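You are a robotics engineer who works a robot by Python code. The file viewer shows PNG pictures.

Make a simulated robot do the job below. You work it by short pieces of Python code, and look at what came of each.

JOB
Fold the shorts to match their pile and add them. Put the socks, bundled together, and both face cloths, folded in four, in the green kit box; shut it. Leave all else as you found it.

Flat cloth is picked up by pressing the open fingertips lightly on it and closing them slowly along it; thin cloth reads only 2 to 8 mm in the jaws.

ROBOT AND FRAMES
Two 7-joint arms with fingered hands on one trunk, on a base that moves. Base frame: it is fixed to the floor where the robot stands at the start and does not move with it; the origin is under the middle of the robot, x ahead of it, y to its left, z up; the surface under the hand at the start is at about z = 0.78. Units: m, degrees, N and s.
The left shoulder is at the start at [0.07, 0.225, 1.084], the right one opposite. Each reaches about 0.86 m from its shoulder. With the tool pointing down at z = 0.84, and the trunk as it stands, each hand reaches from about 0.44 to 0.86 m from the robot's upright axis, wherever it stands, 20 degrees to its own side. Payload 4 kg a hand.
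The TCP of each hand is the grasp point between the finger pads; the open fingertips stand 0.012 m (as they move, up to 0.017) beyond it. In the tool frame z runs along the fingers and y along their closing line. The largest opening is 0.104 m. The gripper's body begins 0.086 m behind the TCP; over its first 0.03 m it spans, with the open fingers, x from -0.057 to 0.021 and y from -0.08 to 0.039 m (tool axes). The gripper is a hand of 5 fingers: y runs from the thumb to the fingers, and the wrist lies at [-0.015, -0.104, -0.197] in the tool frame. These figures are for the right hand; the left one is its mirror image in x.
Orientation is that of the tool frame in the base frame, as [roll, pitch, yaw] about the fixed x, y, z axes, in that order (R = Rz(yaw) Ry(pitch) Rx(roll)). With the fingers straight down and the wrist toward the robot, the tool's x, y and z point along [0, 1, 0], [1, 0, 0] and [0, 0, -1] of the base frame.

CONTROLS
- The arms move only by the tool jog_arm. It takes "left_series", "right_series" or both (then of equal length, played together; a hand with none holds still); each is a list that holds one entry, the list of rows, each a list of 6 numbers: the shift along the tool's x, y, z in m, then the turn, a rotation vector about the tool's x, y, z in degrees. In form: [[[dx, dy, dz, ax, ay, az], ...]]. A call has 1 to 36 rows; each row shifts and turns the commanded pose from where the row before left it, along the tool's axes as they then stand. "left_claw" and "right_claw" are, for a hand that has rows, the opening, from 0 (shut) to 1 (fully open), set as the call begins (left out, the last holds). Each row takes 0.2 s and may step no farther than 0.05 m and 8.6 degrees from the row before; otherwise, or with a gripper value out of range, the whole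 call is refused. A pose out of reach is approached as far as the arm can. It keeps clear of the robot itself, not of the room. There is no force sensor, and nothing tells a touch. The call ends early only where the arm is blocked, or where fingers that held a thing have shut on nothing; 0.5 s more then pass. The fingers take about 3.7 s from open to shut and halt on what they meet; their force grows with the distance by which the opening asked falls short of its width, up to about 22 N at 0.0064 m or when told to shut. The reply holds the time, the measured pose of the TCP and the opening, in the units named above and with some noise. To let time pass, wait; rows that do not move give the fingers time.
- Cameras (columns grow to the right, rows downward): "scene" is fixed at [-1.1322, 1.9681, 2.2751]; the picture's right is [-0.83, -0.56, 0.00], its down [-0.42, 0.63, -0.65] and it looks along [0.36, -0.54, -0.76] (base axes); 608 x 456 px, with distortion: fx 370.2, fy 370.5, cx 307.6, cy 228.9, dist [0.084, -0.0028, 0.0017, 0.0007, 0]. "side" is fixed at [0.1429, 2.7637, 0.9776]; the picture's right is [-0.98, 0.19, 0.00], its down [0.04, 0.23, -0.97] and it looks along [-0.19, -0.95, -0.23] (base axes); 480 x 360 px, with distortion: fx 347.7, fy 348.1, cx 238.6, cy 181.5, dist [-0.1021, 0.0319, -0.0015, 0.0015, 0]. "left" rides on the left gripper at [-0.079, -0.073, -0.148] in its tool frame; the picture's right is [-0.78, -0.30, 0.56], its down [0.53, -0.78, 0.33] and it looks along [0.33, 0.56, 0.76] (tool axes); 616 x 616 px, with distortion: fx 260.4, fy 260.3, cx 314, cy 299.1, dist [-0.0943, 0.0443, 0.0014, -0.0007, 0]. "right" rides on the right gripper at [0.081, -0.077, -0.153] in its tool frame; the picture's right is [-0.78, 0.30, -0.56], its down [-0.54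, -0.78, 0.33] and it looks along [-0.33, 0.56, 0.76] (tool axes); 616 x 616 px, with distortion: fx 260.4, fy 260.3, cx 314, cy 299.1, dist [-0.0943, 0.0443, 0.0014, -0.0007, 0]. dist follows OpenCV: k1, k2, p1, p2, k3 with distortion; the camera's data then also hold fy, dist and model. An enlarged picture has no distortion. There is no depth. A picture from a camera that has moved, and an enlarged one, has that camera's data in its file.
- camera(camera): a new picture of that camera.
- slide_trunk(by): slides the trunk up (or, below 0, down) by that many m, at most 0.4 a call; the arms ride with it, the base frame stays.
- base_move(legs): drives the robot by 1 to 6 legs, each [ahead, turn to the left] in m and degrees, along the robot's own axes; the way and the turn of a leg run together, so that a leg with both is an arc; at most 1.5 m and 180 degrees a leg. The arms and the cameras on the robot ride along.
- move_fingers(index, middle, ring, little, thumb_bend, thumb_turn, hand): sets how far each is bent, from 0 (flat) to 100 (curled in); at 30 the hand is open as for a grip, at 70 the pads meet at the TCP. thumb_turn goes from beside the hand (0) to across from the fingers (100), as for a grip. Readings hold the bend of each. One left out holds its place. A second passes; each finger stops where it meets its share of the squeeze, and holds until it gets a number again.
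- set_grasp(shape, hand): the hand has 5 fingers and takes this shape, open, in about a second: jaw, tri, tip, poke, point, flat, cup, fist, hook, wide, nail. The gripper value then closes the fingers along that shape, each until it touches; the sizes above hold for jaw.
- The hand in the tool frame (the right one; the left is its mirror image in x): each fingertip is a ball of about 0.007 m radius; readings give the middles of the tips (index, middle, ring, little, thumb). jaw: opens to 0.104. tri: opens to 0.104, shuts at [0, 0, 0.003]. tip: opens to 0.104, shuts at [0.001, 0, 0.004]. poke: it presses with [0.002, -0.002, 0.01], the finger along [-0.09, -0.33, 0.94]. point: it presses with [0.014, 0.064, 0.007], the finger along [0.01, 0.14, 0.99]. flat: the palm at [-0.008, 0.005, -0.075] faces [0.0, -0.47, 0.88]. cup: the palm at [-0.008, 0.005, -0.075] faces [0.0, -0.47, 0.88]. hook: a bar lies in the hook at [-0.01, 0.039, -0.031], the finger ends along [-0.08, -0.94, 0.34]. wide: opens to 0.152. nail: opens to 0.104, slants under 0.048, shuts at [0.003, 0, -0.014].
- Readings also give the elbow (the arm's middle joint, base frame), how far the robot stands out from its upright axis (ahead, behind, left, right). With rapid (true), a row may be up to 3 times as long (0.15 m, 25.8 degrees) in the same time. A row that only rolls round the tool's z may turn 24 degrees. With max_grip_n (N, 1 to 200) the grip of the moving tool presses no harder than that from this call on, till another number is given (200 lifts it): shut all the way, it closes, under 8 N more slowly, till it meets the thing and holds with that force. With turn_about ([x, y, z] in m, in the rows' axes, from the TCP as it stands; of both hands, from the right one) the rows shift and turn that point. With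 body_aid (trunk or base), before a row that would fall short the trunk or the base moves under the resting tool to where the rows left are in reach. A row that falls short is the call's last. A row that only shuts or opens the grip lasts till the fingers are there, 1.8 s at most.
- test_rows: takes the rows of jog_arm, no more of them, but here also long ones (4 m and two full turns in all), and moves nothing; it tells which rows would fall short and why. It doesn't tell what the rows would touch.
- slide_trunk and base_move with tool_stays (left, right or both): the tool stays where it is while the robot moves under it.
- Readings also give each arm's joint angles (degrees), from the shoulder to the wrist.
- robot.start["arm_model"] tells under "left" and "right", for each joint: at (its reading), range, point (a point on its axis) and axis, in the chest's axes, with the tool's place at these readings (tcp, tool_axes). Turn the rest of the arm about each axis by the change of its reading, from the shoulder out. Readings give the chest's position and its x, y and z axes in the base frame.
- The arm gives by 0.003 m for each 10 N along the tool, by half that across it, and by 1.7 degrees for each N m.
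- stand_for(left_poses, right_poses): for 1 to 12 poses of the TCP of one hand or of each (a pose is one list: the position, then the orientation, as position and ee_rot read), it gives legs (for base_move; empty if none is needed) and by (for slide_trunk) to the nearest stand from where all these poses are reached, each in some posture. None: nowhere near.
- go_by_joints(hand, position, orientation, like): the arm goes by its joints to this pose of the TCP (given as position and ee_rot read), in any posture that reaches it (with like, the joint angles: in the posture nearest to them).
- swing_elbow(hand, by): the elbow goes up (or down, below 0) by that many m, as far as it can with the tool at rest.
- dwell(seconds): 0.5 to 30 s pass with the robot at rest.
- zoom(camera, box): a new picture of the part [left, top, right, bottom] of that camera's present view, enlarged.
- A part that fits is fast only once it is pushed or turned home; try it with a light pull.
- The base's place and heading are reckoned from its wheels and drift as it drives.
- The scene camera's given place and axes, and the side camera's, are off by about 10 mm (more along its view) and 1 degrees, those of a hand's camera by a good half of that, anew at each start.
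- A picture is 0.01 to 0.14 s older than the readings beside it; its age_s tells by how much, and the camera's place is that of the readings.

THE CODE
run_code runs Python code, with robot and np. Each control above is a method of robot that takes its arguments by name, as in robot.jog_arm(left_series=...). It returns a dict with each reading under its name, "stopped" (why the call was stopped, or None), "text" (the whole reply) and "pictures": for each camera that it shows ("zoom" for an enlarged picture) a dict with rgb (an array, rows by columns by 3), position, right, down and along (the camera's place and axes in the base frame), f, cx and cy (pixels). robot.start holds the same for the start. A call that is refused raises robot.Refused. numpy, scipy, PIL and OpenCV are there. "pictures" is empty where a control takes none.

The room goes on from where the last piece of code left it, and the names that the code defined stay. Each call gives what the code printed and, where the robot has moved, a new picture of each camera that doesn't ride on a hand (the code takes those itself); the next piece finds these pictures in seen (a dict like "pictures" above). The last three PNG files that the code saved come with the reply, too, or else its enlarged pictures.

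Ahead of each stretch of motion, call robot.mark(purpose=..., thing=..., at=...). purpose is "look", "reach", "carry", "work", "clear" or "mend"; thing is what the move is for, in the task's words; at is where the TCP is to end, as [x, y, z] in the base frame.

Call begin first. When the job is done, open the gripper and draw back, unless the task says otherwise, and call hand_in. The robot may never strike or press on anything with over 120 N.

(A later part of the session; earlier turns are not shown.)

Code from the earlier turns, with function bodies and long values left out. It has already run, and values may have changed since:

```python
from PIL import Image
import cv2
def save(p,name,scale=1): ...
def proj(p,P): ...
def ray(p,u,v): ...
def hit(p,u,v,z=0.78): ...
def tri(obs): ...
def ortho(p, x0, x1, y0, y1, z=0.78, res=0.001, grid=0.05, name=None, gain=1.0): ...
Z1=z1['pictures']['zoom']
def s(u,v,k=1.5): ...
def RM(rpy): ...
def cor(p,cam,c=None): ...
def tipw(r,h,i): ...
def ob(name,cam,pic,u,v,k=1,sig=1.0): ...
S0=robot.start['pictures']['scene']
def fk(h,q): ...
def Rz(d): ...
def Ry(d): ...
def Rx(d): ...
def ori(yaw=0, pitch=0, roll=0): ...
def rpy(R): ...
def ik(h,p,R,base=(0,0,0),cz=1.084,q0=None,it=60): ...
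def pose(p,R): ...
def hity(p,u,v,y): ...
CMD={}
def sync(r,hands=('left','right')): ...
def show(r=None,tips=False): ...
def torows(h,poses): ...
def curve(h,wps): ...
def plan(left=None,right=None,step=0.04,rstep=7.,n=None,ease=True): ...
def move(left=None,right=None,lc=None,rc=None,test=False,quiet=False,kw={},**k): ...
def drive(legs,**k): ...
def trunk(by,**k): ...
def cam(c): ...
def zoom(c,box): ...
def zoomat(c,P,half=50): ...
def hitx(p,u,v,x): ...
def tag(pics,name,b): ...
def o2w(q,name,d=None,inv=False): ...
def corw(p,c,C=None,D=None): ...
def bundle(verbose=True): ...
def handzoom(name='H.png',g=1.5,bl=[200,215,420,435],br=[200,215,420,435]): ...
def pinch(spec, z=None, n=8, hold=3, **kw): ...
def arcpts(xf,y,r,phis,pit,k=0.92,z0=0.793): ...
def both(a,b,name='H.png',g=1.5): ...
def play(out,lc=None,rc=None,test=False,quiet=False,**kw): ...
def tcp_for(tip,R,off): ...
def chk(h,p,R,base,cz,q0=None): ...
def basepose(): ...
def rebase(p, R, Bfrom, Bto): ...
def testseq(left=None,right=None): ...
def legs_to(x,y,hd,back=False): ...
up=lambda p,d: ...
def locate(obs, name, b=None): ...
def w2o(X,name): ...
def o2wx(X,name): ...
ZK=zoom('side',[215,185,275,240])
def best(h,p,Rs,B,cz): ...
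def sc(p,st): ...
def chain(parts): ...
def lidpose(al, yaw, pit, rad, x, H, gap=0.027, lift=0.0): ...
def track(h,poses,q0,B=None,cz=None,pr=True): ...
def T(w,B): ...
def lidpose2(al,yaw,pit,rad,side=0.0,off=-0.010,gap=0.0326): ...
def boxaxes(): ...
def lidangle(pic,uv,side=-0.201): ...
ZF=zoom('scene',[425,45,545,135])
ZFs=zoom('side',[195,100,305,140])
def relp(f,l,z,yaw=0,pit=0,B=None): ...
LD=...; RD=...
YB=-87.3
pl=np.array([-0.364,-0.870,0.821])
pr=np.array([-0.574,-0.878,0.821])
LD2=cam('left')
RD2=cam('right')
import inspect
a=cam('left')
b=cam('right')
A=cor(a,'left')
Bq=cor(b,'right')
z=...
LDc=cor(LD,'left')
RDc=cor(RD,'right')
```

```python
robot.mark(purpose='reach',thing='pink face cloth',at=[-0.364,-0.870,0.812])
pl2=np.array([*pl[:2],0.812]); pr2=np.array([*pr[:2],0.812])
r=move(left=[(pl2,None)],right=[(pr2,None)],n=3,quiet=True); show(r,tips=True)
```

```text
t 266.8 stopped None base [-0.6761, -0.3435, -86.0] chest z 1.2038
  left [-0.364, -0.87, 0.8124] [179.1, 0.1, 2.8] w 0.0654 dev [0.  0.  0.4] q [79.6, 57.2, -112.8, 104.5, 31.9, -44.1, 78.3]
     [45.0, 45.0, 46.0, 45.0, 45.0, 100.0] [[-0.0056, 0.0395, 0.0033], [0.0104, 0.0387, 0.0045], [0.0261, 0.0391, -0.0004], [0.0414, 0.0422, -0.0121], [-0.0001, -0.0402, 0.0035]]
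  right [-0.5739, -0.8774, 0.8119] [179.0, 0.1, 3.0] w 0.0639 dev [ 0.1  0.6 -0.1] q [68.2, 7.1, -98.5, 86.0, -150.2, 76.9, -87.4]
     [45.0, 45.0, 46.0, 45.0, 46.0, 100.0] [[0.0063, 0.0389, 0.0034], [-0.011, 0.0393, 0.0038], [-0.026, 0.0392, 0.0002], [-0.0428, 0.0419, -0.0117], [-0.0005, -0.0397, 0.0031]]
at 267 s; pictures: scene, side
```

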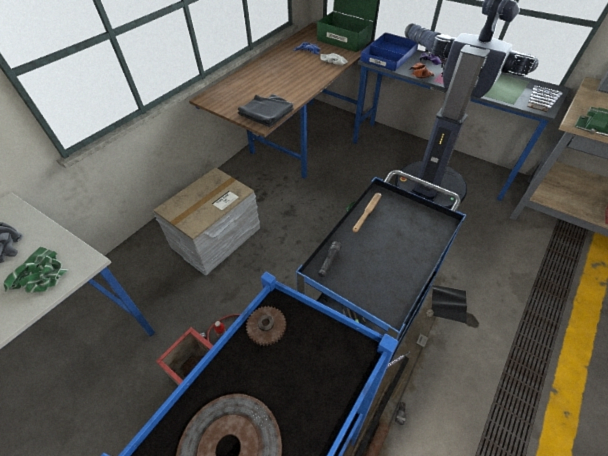

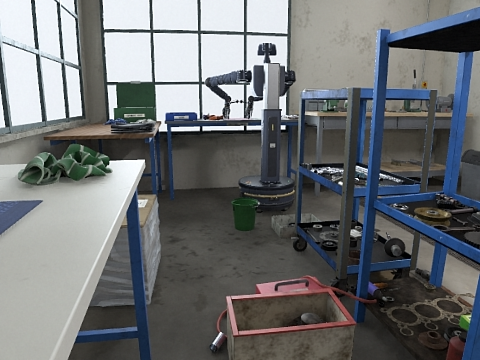

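```python
pl2[2]=pr2[2]=0.808
r=move(left=[(pl2.copy(),None)],right=[(pr2.copy(),None)],n=2,quiet=True); show(r,tips=True)
```

```text
t 267.7 stopped None base [-0.6761, -0.3435, -86.0] chest z 1.204
  left [-0.3646, -0.8703, 0.8117] [179.2, 0.1, 2.8] w 0.0654 dev [-0.6 -0.3  3.7] q [79.5, 56.9, -112.7, 104.0, 32.2, -43.8, 78.1]
     [45.0, 45.0, 46.0, 45.0, 45.0, 100.0] [[-0.0056, 0.0395, 0.0033], [0.0104, 0.0387, 0.0045], [0.0261, 0.0391, -0.0004], [0.0414, 0.0422, -0.0121], [0.0007, -0.0411, 0.0032]]
  right [-0.5737, -0.8777, 0.8114] [179.2, 0.0, 2.9] w 0.0639 dev [0.3 0.3 3.4] q [68.2, 7.0, -98.4, 85.5, -150.0, 76.6, -87.6]
     [45.0, 45.0, 46.0, 45.0, 46.0, 100.0] [[0.0063, 0.0389, 0.0034], [-0.011, 0.0393, 0.0038], [-0.026, 0.0392, 0.0002], [-0.0428, 0.0419, -0.0117], [-0.0005, -0.0397, 0.0031]]
at 268 s; pictures: scene, side
```

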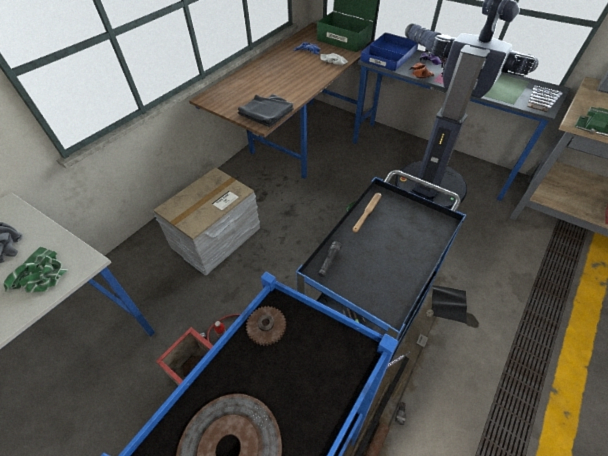

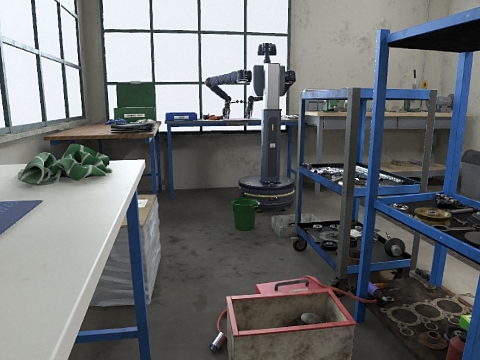

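```python
robot.mark(purpose='work',thing='pink face cloth',at=[-0.364,-0.870,0.809])
r=pinch({'left':0,'right':0},z=0.8085,n=8,hold=5); show(r,tips=True)
a=cam('left');b=cam('right'); both(a,b,'H.png')
```

```text
STOPPED clock: 271.1
left_position: [-0.3647, -0.8691, 0.8121]
left_ee_rot: [179.2, 0.1, 2.7]
left_width: 0.0
left_shape: jaw
left_bend: [72.0, 72.0, 71.0, 71.0, 76.0, 100.0]
left_fingertips: [[-0.0099, -0.0016, 0.0019], [0.0121, 0.0012, 0.0024], [0.0272, 0.004, 0.0001], [0.0431, 0.0064, -0.0116], [0.0002, 0.0044, -0.0008]]
left_joint angles: [79.5, 57.1, -112.7, 104.3, 32.1, -43.9, 78.1]
left_elbow: [-0.167, -0.568, 1.161]
right_position: [-0.5727, -0.8767, 0.8125]
right_ee_rot: [179.0, -0.1, 3.1]
right_width: 0.0
right_shape: jaw
right_bend: [70.0, 71.0, 71.0, 71.0, 70.0, 100.0]
right_fingertips: [[0.0064, 0.003, 0.0035], [-0.0108, 0.0029, 0.0025], [-0.027, 0.0045, 0.0001], [-0.0418, 0.006, -0.0127], [-0.0014, -0.0101, 0.0044]]
right_joint angles: [68.2, 7.0, -98.4, 85.8, -150.1, 76.7, -87.4]
right_elbow: [-0.894, -0.735, 1.079]
left joints allow a turn about the tool's z of: [30.0, -140.0]
right joints allow a turn about the tool's z of: [70.0, -60.0]
trunk travel left (down, up): [-0.699, 0.241]
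robot x, y, heading: [-0.6761, -0.3435, -86.0]
stands out: [0.59, 0.27, 0.57, 0.31]
chest position: [-0.676, -0.3423, 1.2038]
chest axes: [[0.0712, -0.9975, 0.0009], [0.9975, 0.0712, -0.0001], [0.0, 0.0009, 1.0]]
stopped in row 3 (right hand): the held thing left the tool; the commanded pose is now the measured one
t 271.1 stopped stopped in row 3 (right hand): the held thing left the tool; the commanded pose is now the measured one base [-0.6761, -0.3435, -86.0] chest z 1.2038
  left [-0.3647, -0.8691, 0.8121] [179.2, 0.1, 2.7] w 0.0 dev [0. 0. 0.] q [79.5, 57.1, -112.7, 104.3, 32.1, -43.9, 78.1]
     [72.0, 72.0, 71.0, 71.0, 76.0, 100.0] [[-0.0099, -0.0016, 0.0019], [0.0121, 0.0012, 0.0024], [0.0272, 0.004, 0.0001], [0.0431, 0.0064, -0.0116], [0.0002, 0.0044, -0.0008]]
  right [-0.5727, -0.8767, 0.8125] [179.0, -0.1, 3.1] w 0.0 dev [0. 0. 0.] q [68.2, 7.0, -98.4, 85.8, -150.1, 76.7, -87.4]
     [70.0, 71.0, 71.0, 71.0, 70.0, 100.0] [[0.0064, 0.003, 0.0035], [-0.0108, 0.0029, 0.0025], [-0.027, 0.0045, 0.0001], [-0.0418, 0.006, -0.0127], [-0.0014, -0.0101, 0.0044]]
at 271 s; pictures: scene, side, H.png
```

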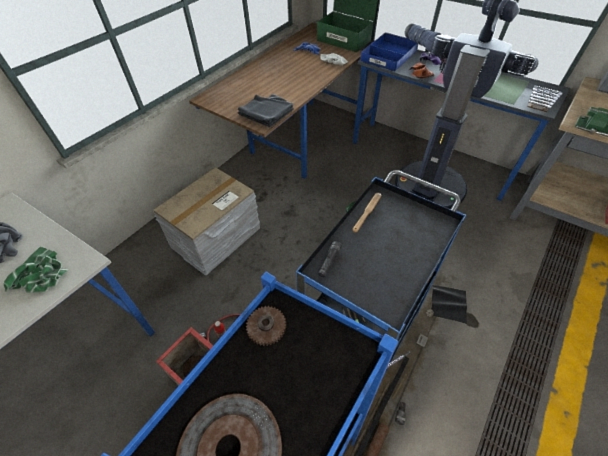

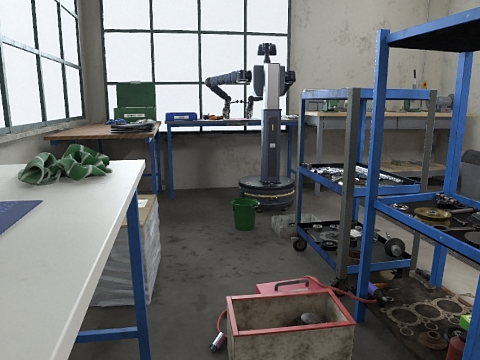

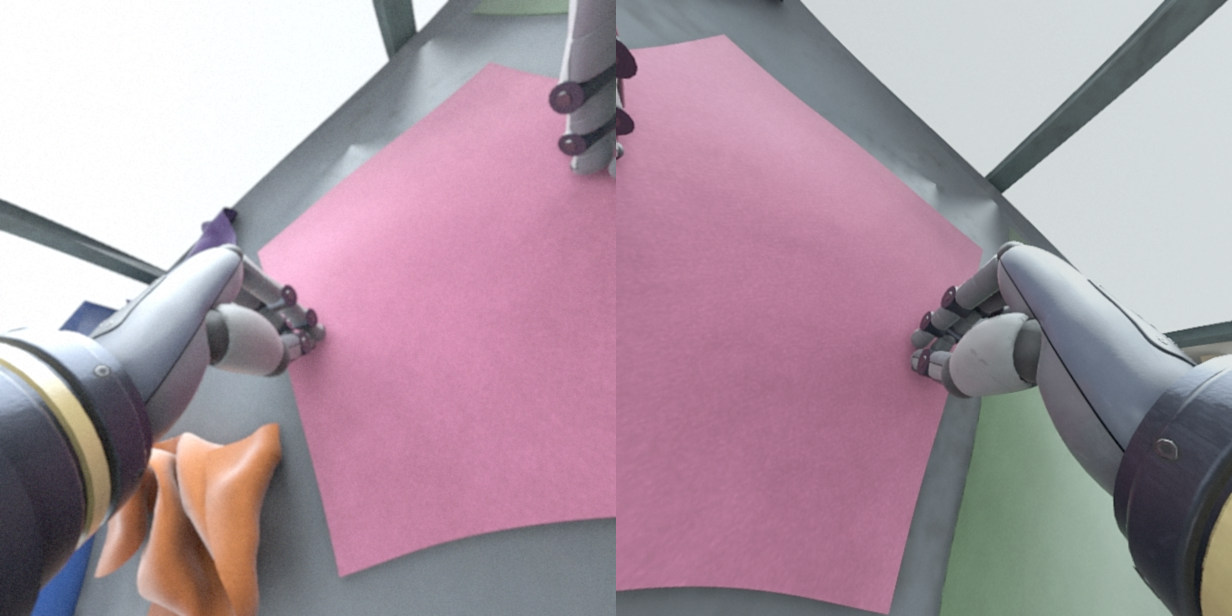

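```python
r=robot.camera(camera='left'); print(r.keys()); print(r['text'][:1500])
handzoom('H.png',1.2,[240,270,400,430],[220,270,380,430])
```

```text
dict_keys(['stopped', 'text', 'taken', 'pictures'])
taken
at 271 s; pictures: H.png
```

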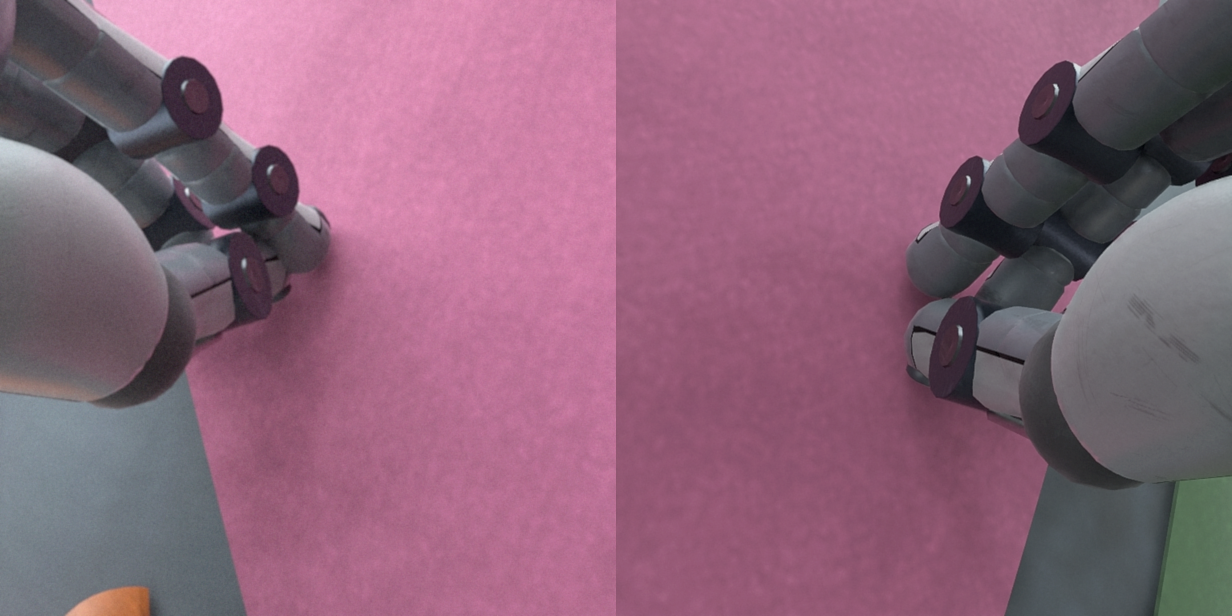

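```python
robot.mark(purpose='mend',thing='pink face cloth',at=[-0.364,-0.870,0.83])
Rb=ori(YB,1)
r=move(left=[(np.array([*pl[:2],0.828]),Rb)],right=[(np.array([*pr[:2],0.832]),Rb)],n=4,lc=0.9,quiet=True); show(r,tips=True)
a=cam('left');b=cam('right'); both(a,b,'H.png')
```

```text
t 273.2 stopped None base [-0.6761, -0.3435, -86.0] chest z 1.2038
  left [-0.363, -0.8702, 0.8268] [179.2, 0.1, 2.7] w 0.0945 dev [ 1.  -0.2 -1.2] q [81.2, 58.2, -112.2, 105.8, 34.4, -45.0, 76.1]
     [33.0, 34.0, 34.0, 35.0, 34.0, 98.0] [[-0.0071, 0.0544, 0.0045], [0.0109, 0.0539, 0.0045], [0.0277, 0.0546, 0.0001], [0.043, 0.0524, -0.0171], [-0.0003, -0.055, 0.0028]]
  right [-0.5749, -0.8791, 0.8284] [178.9, 0.1, 2.4] w 0.0 dev [-0.9 -1.1 -3.6] q [69.8, 7.5, -97.6, 87.5, -148.7, 78.6, -87.5]
     [70.0, 71.0, 71.0, 71.0, 69.0, 100.0] [[0.0064, 0.0031, 0.0033], [-0.012, 0.0021, 0.004], [-0.027, 0.0045, 0.0001], [-0.0418, 0.006, -0.0127], [-0.001, -0.0056, 0.0014]]
at 273 s; pictures: scene, side, H.png
```

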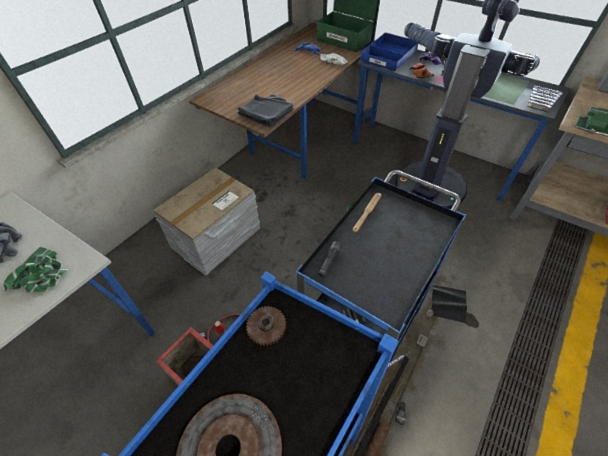

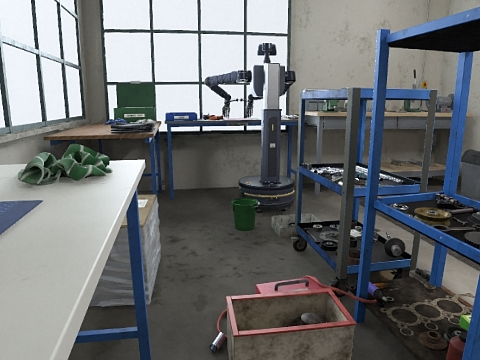

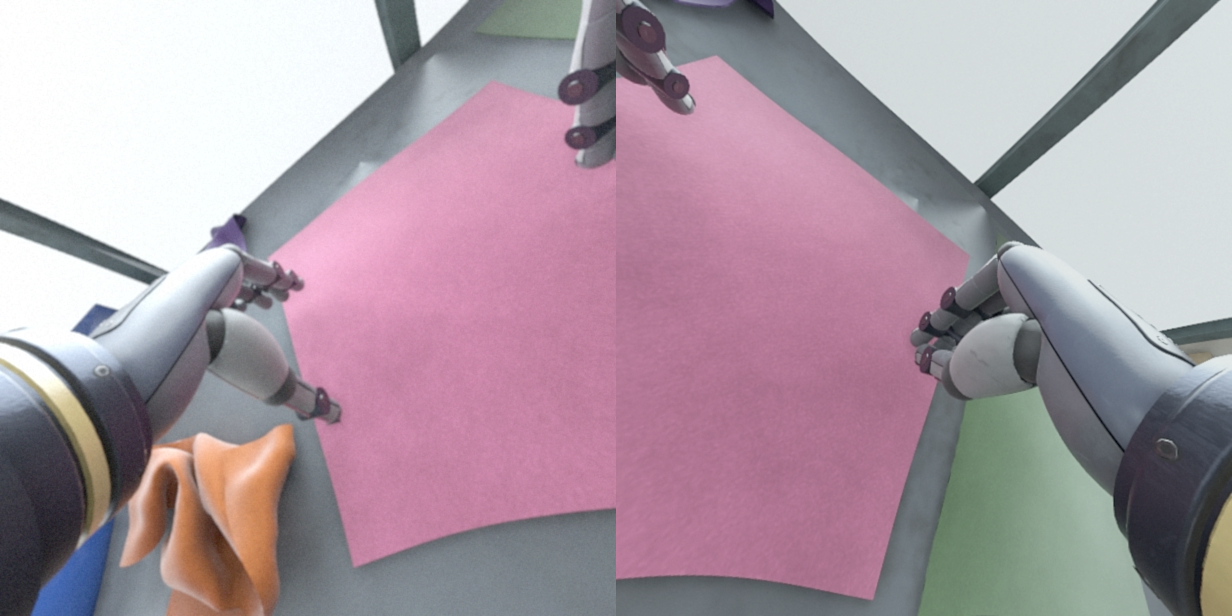

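```python
i1=ortho(cor(LD2,'left'),-0.66,-0.28,-1.05,-0.70,z=0.803,res=0.0007,grid=0.05)
i2=ortho(cor(a,'left'),-0.66,-0.28,-1.05,-0.70,z=0.803,res=0.0007,grid=0.05)
i3=ortho(cor(RD2,'right'),-0.66,-0.28,-1.05,-0.70,z=0.803,res=0.0007,grid=0.05)
i4=ortho(cor(b,'right'),-0.66,-0.28,-1.05,-0.70,z=0.803,res=0.0007,grid=0.05)
Image.fromarray(np.vstack([np.hstack([i1,i2]),np.hstack([i3,i4])])).save('O.png')
import os,glob
print(sorted(glob.glob('*.png'),key=os.path.getmtime))
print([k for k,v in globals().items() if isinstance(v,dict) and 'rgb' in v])
```

```text
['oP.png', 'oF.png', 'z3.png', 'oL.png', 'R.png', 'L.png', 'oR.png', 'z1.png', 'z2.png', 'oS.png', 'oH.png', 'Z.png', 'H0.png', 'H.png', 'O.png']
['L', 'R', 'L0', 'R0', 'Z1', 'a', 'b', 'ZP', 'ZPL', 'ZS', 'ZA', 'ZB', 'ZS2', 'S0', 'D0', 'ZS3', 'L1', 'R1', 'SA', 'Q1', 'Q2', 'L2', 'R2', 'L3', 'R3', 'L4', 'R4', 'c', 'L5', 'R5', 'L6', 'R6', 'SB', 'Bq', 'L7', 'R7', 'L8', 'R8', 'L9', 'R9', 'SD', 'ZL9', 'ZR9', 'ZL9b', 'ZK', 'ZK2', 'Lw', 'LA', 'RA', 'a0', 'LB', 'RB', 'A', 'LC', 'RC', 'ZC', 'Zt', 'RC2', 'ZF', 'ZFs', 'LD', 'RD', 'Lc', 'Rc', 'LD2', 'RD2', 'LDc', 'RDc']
at 273 s; pictures: O.png
```

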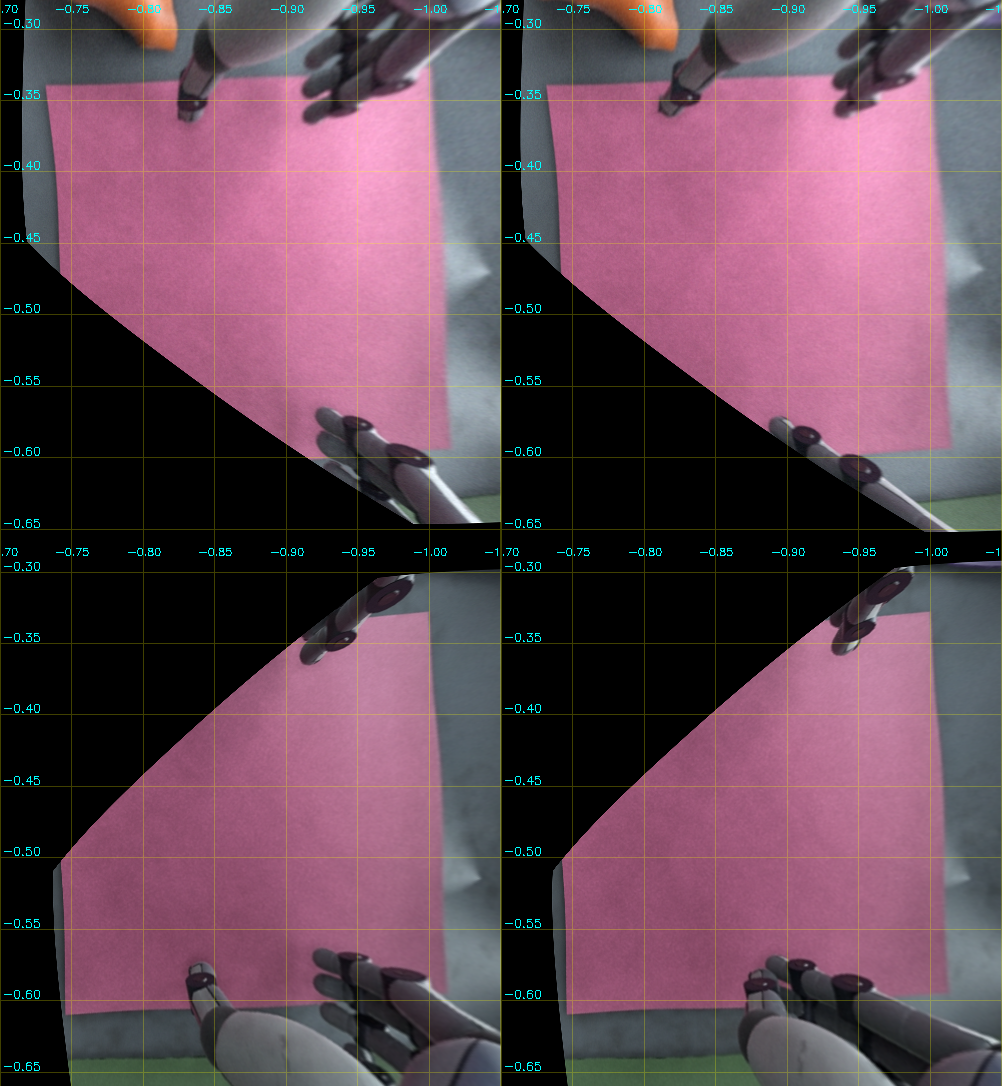

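```python
robot.mark(purpose='mend',thing='pink face cloth',at=[-0.364,-0.870,0.810])
# open right fully on the spot above the cloth, then down
r=move(left=[(np.array([*pl[:2],0.822]),Rb)],right=[(np.array([*pr[:2],0.822]),Rb)],n=16,lc=1.0,rc=1.0,quiet=True); show(r,tips=True)
r=move(left=[(np.array([*pl[:2],0.8100]),Rb)],right=[(np.array([*pr[:2],0.8088]),Rb)],n=4,quiet=True); show(r,tips=True)
a1=cam('left');b1=cam('right')
```

```text
t 277.7 stopped None base [-0.6761, -0.3435, -86.0] chest z 1.2038
  left [-0.3635, -0.8708, 0.8214] [179.2, 0.1, 2.7] w 0.0972 dev [ 0.5 -0.8 -0.6] q [80.4, 57.8, -112.1, 105.2, 33.6, -44.6, 76.6]
     [30.0, 30.0, 30.0, 30.0, 33.0, 97.0] [[-0.0057, 0.0589, 0.0033], [0.0107, 0.059, 0.0041], [0.0274, 0.0595, 0.0002], [0.0431, 0.0572, -0.0185], [-0.0004, -0.0608, 0.0015]]
  right [-0.5748, -0.8795, 0.8179] [178.9, 0.1, 2.5] w 0.1038 dev [-0.8 -1.5 -4.1] q [68.9, 7.2, -98.3, 86.3, -149.5, 77.5, -87.2]
     [30.0, 30.0, 30.0, 33.0, 30.0, 97.0] [[0.0058, 0.0585, 0.0035], [-0.0112, 0.0588, 0.0044], [-0.0276, 0.0596, -0.0006], [-0.0434, 0.0539, -0.0172], [0.0003, -0.0598, 0.0015]]
t 280.0 stopped None base [-0.6761, -0.3434, -86.0] chest z 1.2039
  left [-0.3635, -0.8703, 0.81] [178.8, 0.1, 2.7] w 0.0969 dev [ 0.5 -0.3  0. ] q [78.4, 57.1, -111.7, 103.8, 31.5, -43.6, 77.9]
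     [30.0, 30.0, 30.0, 30.0, 33.0, 97.0] [[-0.0057, 0.0589, 0.0033], [0.0107, 0.059, 0.0041], [0.0274, 0.0595, 0.0002], [0.0431, 0.0572, -0.0185], [-0.0005, -0.0596, 0.0015]]
  right [-0.5748, -0.8794, 0.8091] [178.3, 0.1, 2.3] w 0.1041 dev [-0.8 -1.4  0.3] q [68.1, 6.8, -99.0, 85.1, -150.9, 76.6, -86.4]
     [30.0, 30.0, 30.0, 33.0, 29.0, 97.0] [[0.0058, 0.0585, 0.0035], [-0.0112, 0.0588, 0.0044], [-0.0276, 0.0596, -0.0006], [-0.0428, 0.0548, -0.0181], [0.0003, -0.0598, 0.0015]]
at 280 s; pictures: scene, side
```

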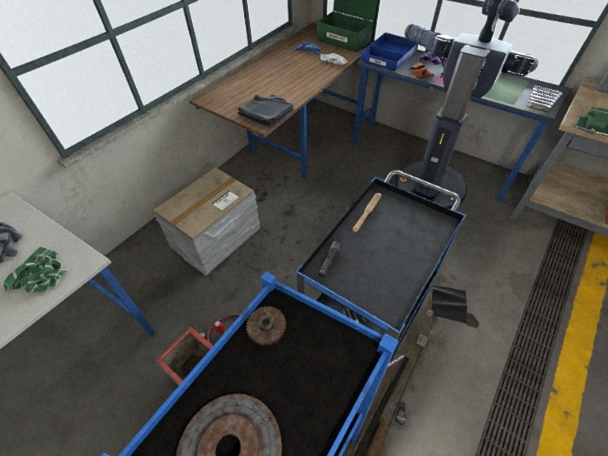

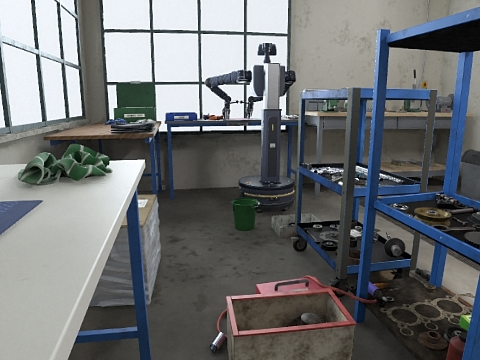

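```python
CMD['left']=(CMD['left'][0]+[0.0005,-0.0008,-0.0006],CMD['left'][1])
CMD['right']=(CMD['right'][0]+[-0.0008,-0.0015,-0.0041],CMD['right'][1])
robot.mark(purpose='work',thing='pink face cloth',at=[-0.364,-0.870,0.809])
pL=CMD['left'][0].copy(); pR=CMD['right'][0].copy()
out={'left':[(pL+[0,0,-0.0001*(i+1)],Rb) for i in range(6)],'right':[(pR+[0,0,0.0004*(i+1)],Rb) for i in range(6)]}
r=play(out,lc=0.55,quiet=True,max_grip_n=7); show(r,tips=True)
a=cam('left');b=cam('right'); both(a1,a,'H.png',1.2)
```

```text
STOPPED clock: 282.5
left_position: [-0.3627, -0.8717, 0.8114]
left_ee_rot: [179.6, 0.1, 2.7]
left_width: 0.0567
left_shape: jaw
left_bend: [48.0, 48.0, 48.0, 48.0, 49.0, 100.0]
left_fingertips: [[-0.006, 0.0356, 0.0038], [0.011, 0.0341, 0.0051], [0.0282, 0.0359, -0.0004], [0.0417, 0.0393, -0.0125], [-0.0003, -0.0374, 0.0038]]
left_joint angles: [79.1, 57.1, -111.9, 103.5, 33.3, -43.7, 76.6]
left_elbow: [-0.167, -0.568, 1.16]
right_position: [-0.5738, -0.8791, 0.8094]
right_ee_rot: [178.3, 0.1, 2.3]
right_width: 0.0981
right_shape: jaw
right_bend: [30.0, 30.0, 30.0, 32.0, 34.0, 97.0]
right_fingertips: [[0.0058, 0.0585, 0.0035], [-0.0112, 0.0588, 0.0044], [-0.0276, 0.0596, -0.0006], [-0.0435, 0.0561, -0.0179], [0.0003, -0.0598, 0.0015]]
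right_joint angles: [68.2, 6.7, -99.1, 85.4, -150.9, 76.9, -86.2]
right_elbow: [-0.893, -0.735, 1.078]
left joints allow a turn about the tool's z of: [30.0, -140.0]
right joints allow a turn about the tool's z of: [70.0, -60.0]
trunk travel left (down, up): [-0.699, 0.241]
robot x, y, heading: [-0.6761, -0.3435, -86.0]
stands out: [0.62, 0.27, 0.57, 0.31]
chest position: [-0.6761, -0.343, 1.2037]
chest axes: [[0.0713, -0.9975, 0.0003], [0.9975, 0.0713, 0.0], [0.0, 0.0003, 1.0]]
stopped in row 4 (left hand): the held thing left the tool; the commanded pose is now the measured one
t 282.5 stopped stopped in row 4 (left hand): the held thing left the tool; the commanded pose is now the measured one base [-0.6761, -0.3435, -86.0] chest z 1.2037
  left [-0.3627, -0.8717, 0.8114] [179.6, 0.1, 2.7] w 0.0567 dev [0. 0. 0.] q [79.1, 57.1, -111.9, 103.5, 33.3, -43.7, 76.6]
     [48.0, 48.0, 48.0, 48.0, 49.0, 100.0] [[-0.006, 0.0356, 0.0038], [0.011, 0.0341, 0.0051], [0.0282, 0.0359, -0.0004], [0.0417, 0.0393, -0.0125], [-0.0003, -0.0374, 0.0038]]
  right [-0.5738, -0.8791, 0.8094] [178.3, 0.1, 2.3] w 0.0981 dev [0. 0. 0.] q [68.2, 6.7, -99.1, 85.4, -150.9, 76.9, -86.2]
     [30.0, 30.0, 30.0, 32.0, 34.0, 97.0] [[0.0058, 0.0585, 0.0035], [-0.0112, 0.0588, 0.0044], [-0.0276, 0.0596, -0.0006], [-0.0435, 0.0561, -0.0179], [0.0003, -0.0598, 0.0015]]
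at 282 s; pictures: scene, side, H.png
```

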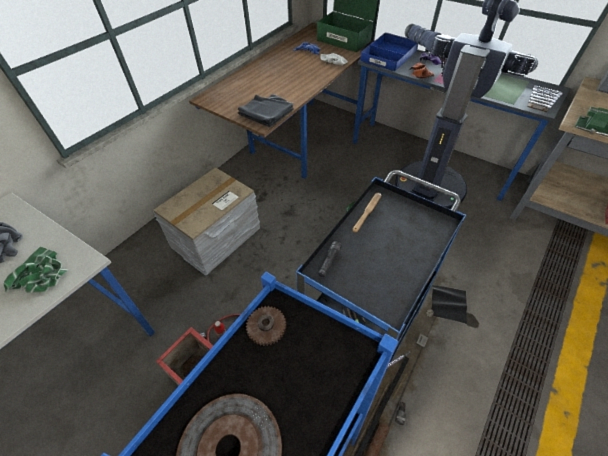

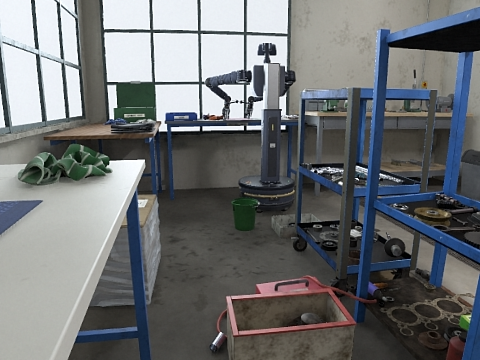

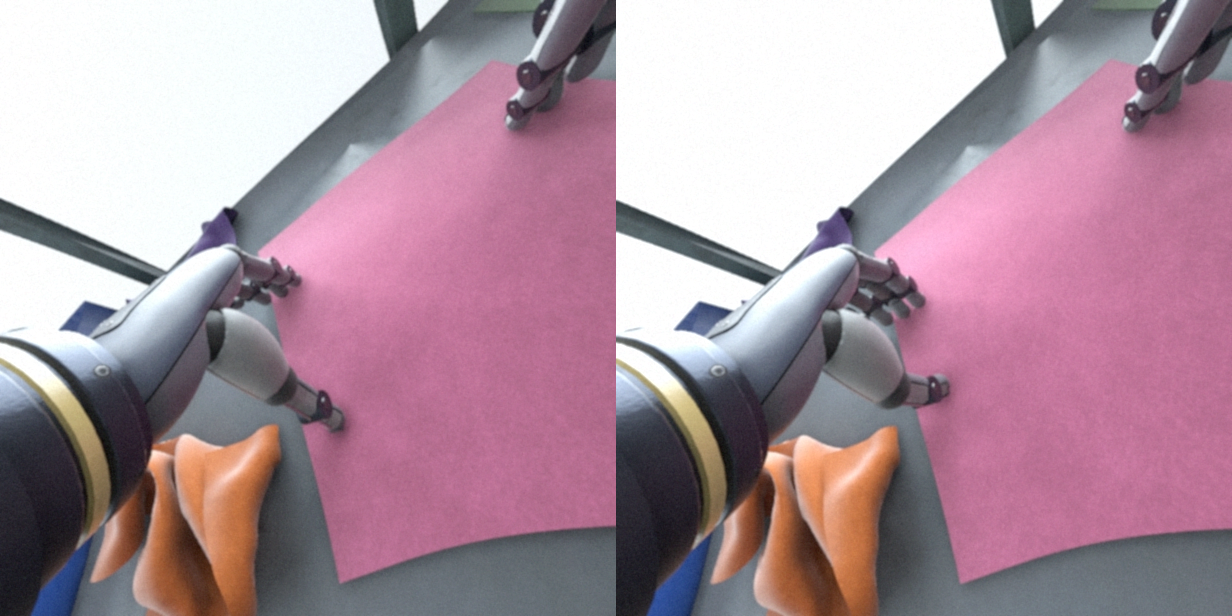

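```python
a1=cam('left');b1=cam('right')
zl1=zoom('left',[230,230,450,450]); zr1=zoom('right',[170,230,390,450])
robot.mark(purpose='work',thing='pink face cloth',at=[-0.363,-0.856,0.809])
pL,RL=CMD['left']; pR,RR=CMD['right']
dv=np.array([-0.0007,0.015,0])
out={'left':[(pL+[0,0,-0.002],RL)]+[(pL+[0,0,-0.002]+dv*(i+1)/6,RL) for i in range(6)],
     'right':[(pR+[0,0,-0.0015],RR)]+[(pR+[0,0,-0.0015]+dv*(i+1)/6,RR) for i in range(6)]}
r=play(out,quiet=True,max_grip_n=200); show(r,tips=True)
a=cam('left');b=cam('right')
ims=[ortho(cor(p,c),-0.66,-0.28,-1.05,-0.70,z=0.801,res=0.0007,grid=0.05) for p,c in ((a1,'left'),(a,'left'),(b1,'right'),(b,'right'))]
Image.fromarray(np.vstack([np.hstack(ims[:2]),np.hstack(ims[2:])])).save('O.png')
both(zl1,zr1,'H.png',1.2)
```

```text
t 284.4 stopped None base [-0.6761, -0.3435, -86.0] chest z 1.2039
  left [-0.3641, -0.8581, 0.8118] [179.5, 0.2, 2.8] w 0.0594 dev [-0.7 -1.4  2.4] q [78.2, 58.7, -111.5, 106.4, 31.3, -44.9, 77.9]
     [48.0, 48.0, 48.0, 48.0, 46.0, 100.0] [[-0.006, 0.0356, 0.0038], [0.0106, 0.0363, 0.0039], [0.0282, 0.0359, -0.0004], [0.0417, 0.0393, -0.0125], [0.0001, -0.0381, 0.0031]]
  right [-0.5755, -0.8657, 0.809] [178.3, 0.0, 2.2] w 0.099 dev [-1.  -1.6  1.1] q [67.8, 7.2, -99.6, 88.1, -151.6, 78.6, -84.5]
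     [30.0, 30.0, 30.0, 32.0, 33.0, 97.0] [[0.0058, 0.0585, 0.0035], [-0.0112, 0.0588, 0.0044], [-0.0276, 0.0596, -0.0006], [-0.0435, 0.0561, -0.0179], [0.0003, -0.0598, 0.0015]]
at 284 s; pictures: scene, side, O.png, H.png
```

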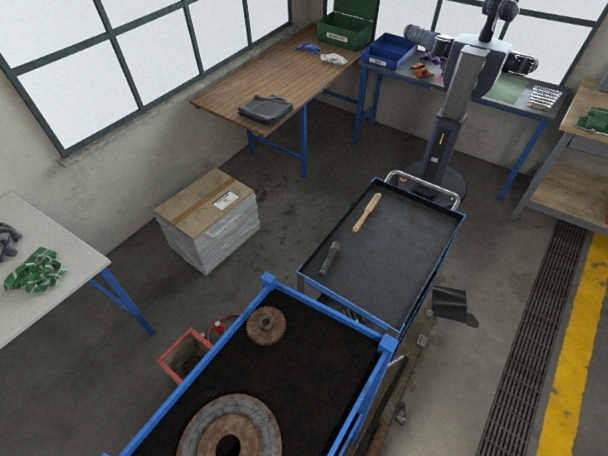

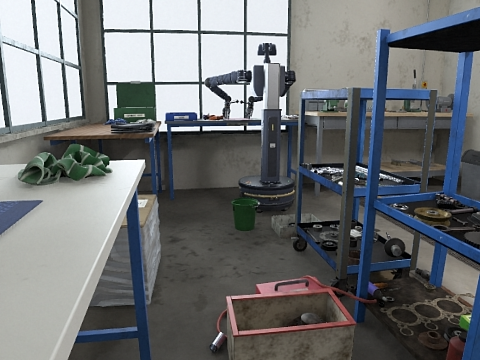

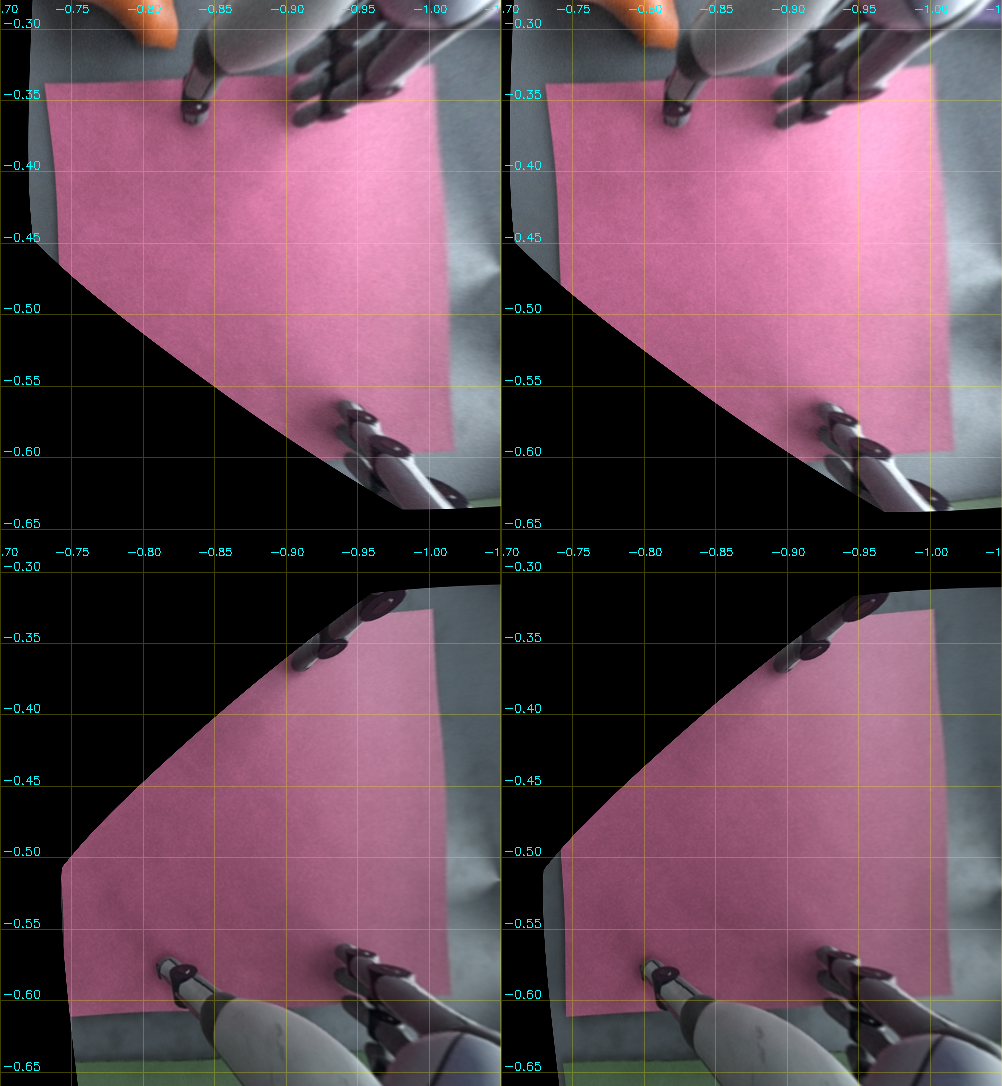

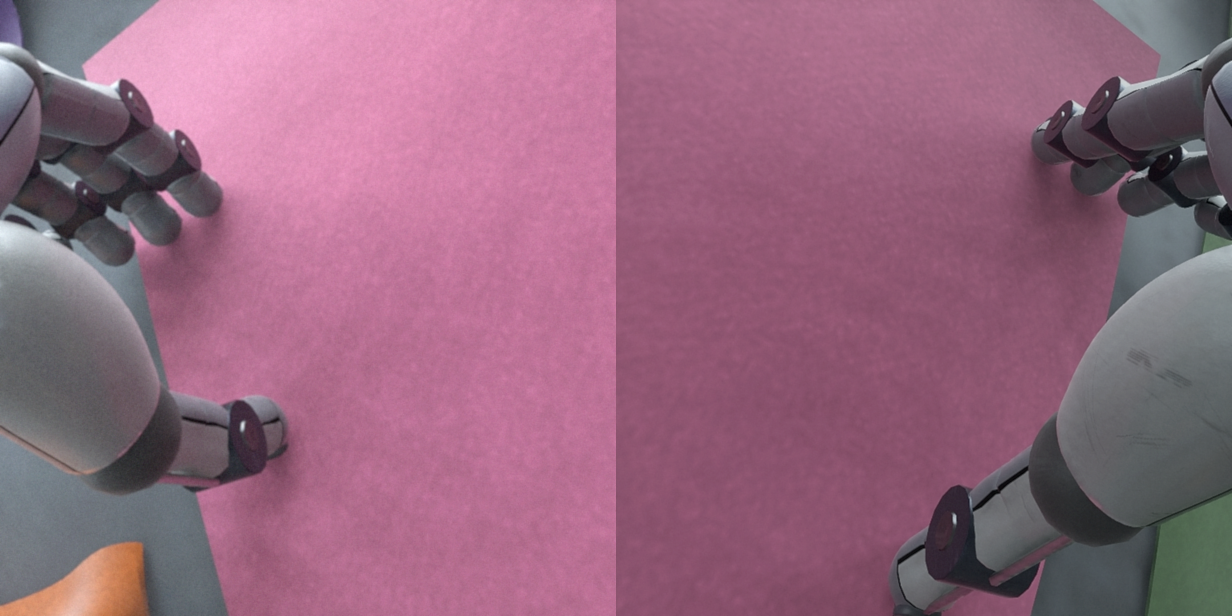

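```python
z1=zoom('scene',[280,10,400,100]); z2=zoom('scene',[0,200,120,300]); z3=zoom('scene',[500,60,608,150]); z4=zoom('scene',[380,30,470,100])
def tile(ps,name,g=1.2,h=456):
    ims=[]
    for p in ps:
        im=Image.fromarray(np.asarray(p['rgb']).astype('uint8')); im=im.resize((int(im.width*h/im.height),h),Image.LANCZOS); ims.append(np.asarray(im))
    rows=[np.hstack(ims[i:i+2]) for i in range(0,len(ims),2)]; W=max(r.shape[1] for r in rows)
    im=np.vstack([np.pad(r,((0,0),(0,W-r.shape[1]),(0,0))) for r in rows]).astype(float)
    Image.fromarray((255*(im/255)**(1/g)).astype('uint8')).save(name)
tile([z1,z2,z3,z4],'Z.png')
save(S0,'S0.png',2)
tile([ZF,ZFs,Z1,ZK],'Z2.png')
```

```text
at 284 s; pictures: Z.png, S0.png, Z2.png
```

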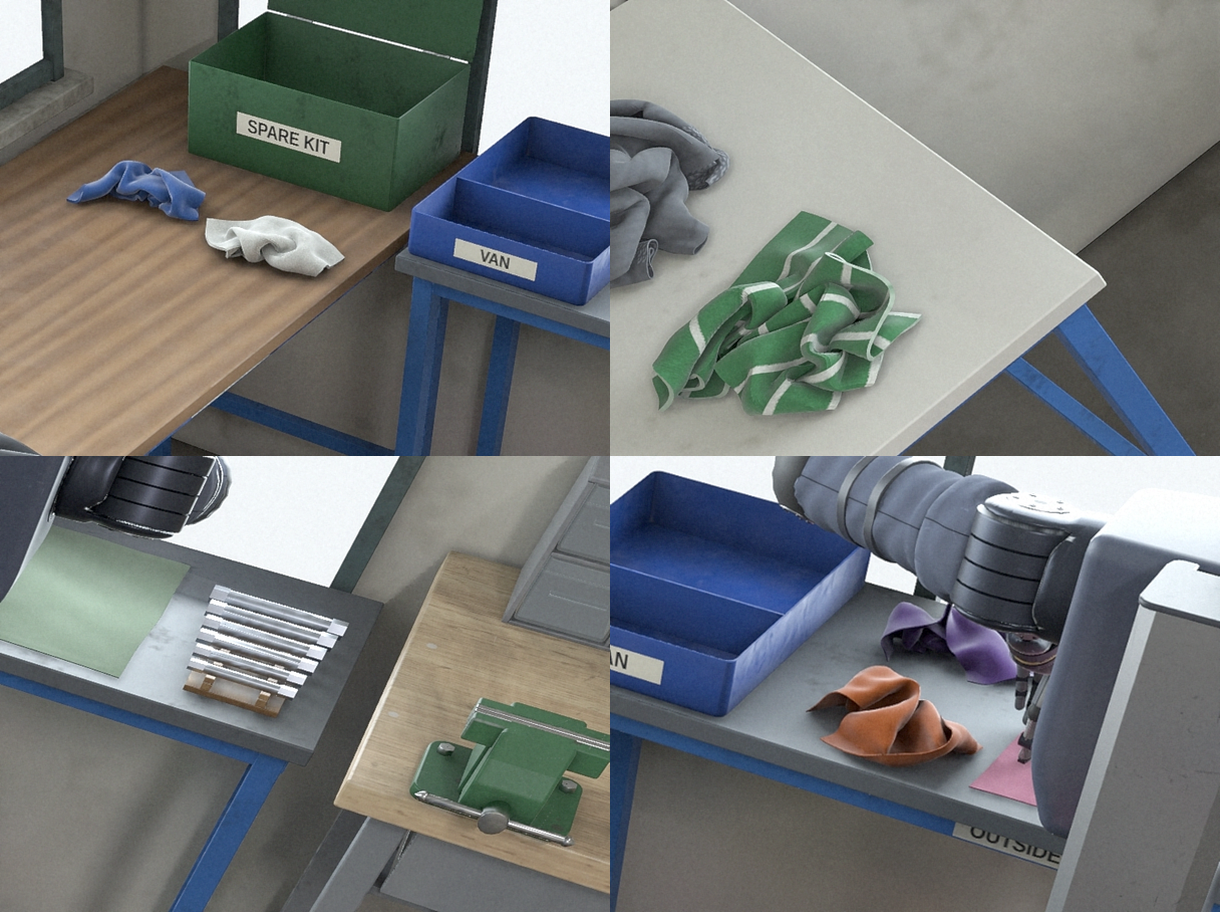

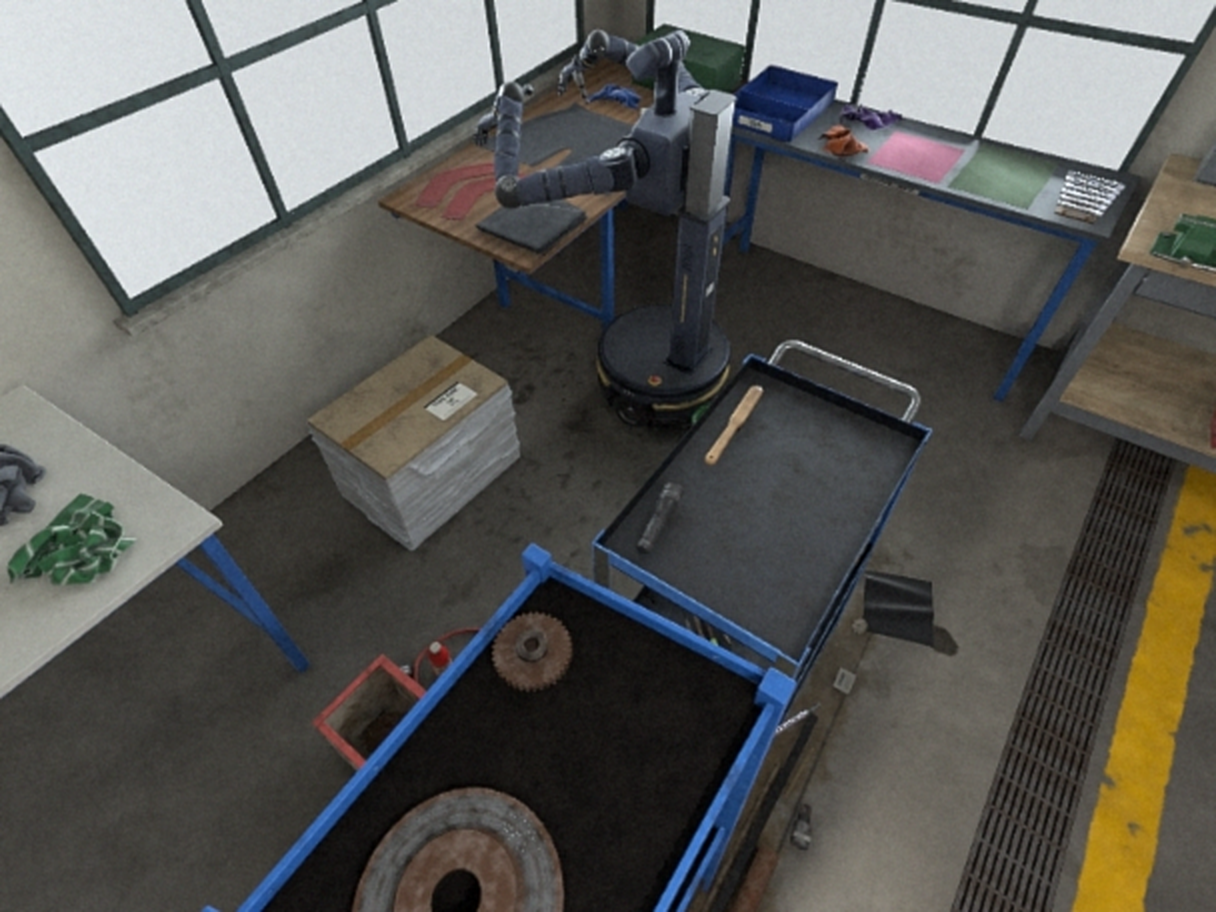

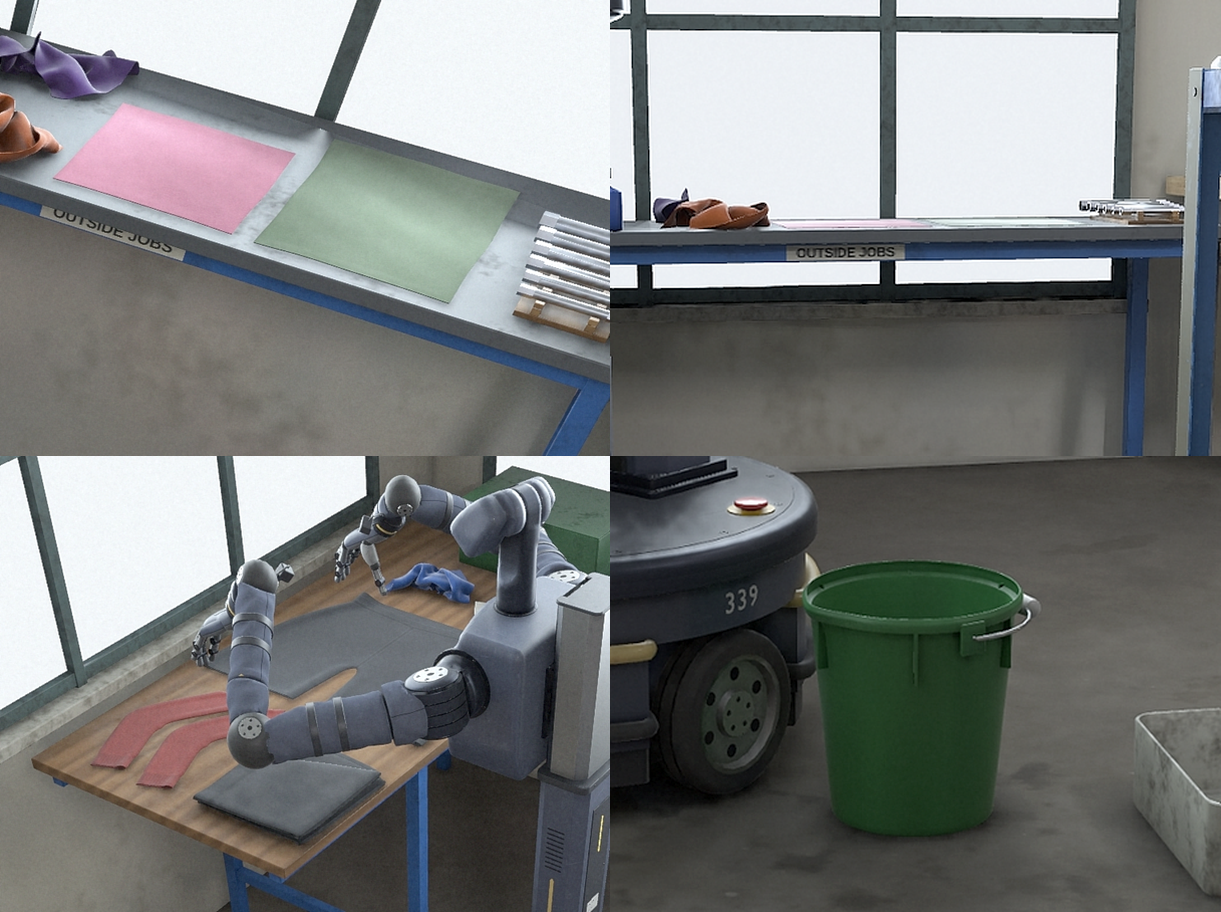

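```python
def sheet(names,name,h=410,cols=3,g=1.3):
    ims=[]
    for n in names:
        im=Image.fromarray(np.asarray(globals()[n]['rgb']).astype('uint8')).resize((h,h),Image.LANCZOS)
        im=np.ascontiguousarray((255*(np.asarray(im)/255.)**(1/g)).astype('uint8')); cv2.putText(im,n,(5,20),0,0.7,(255,255,0),2); ims.append(im)
    while len(ims)%cols: ims.append(np.zeros_like(ims[0]))
    Image.fromarray(np.vstack([np.hstack(ims[i:i+cols]) for i in range(0,len(ims),cols)])).save(name)
sheet(['L0','R0','R1','R2','R3','R4','R5','R6','R7'],'A.png')
sheet(['L9','R9','ZL9','ZR9','ZL9b','LA','RA','LB','RB'],'B.png')
sheet(['LC','RC','RC2','ZC','Zt','Lw'],'C.png')
```

```text
at 284 s; pictures: A.png, B.png, C.png
```

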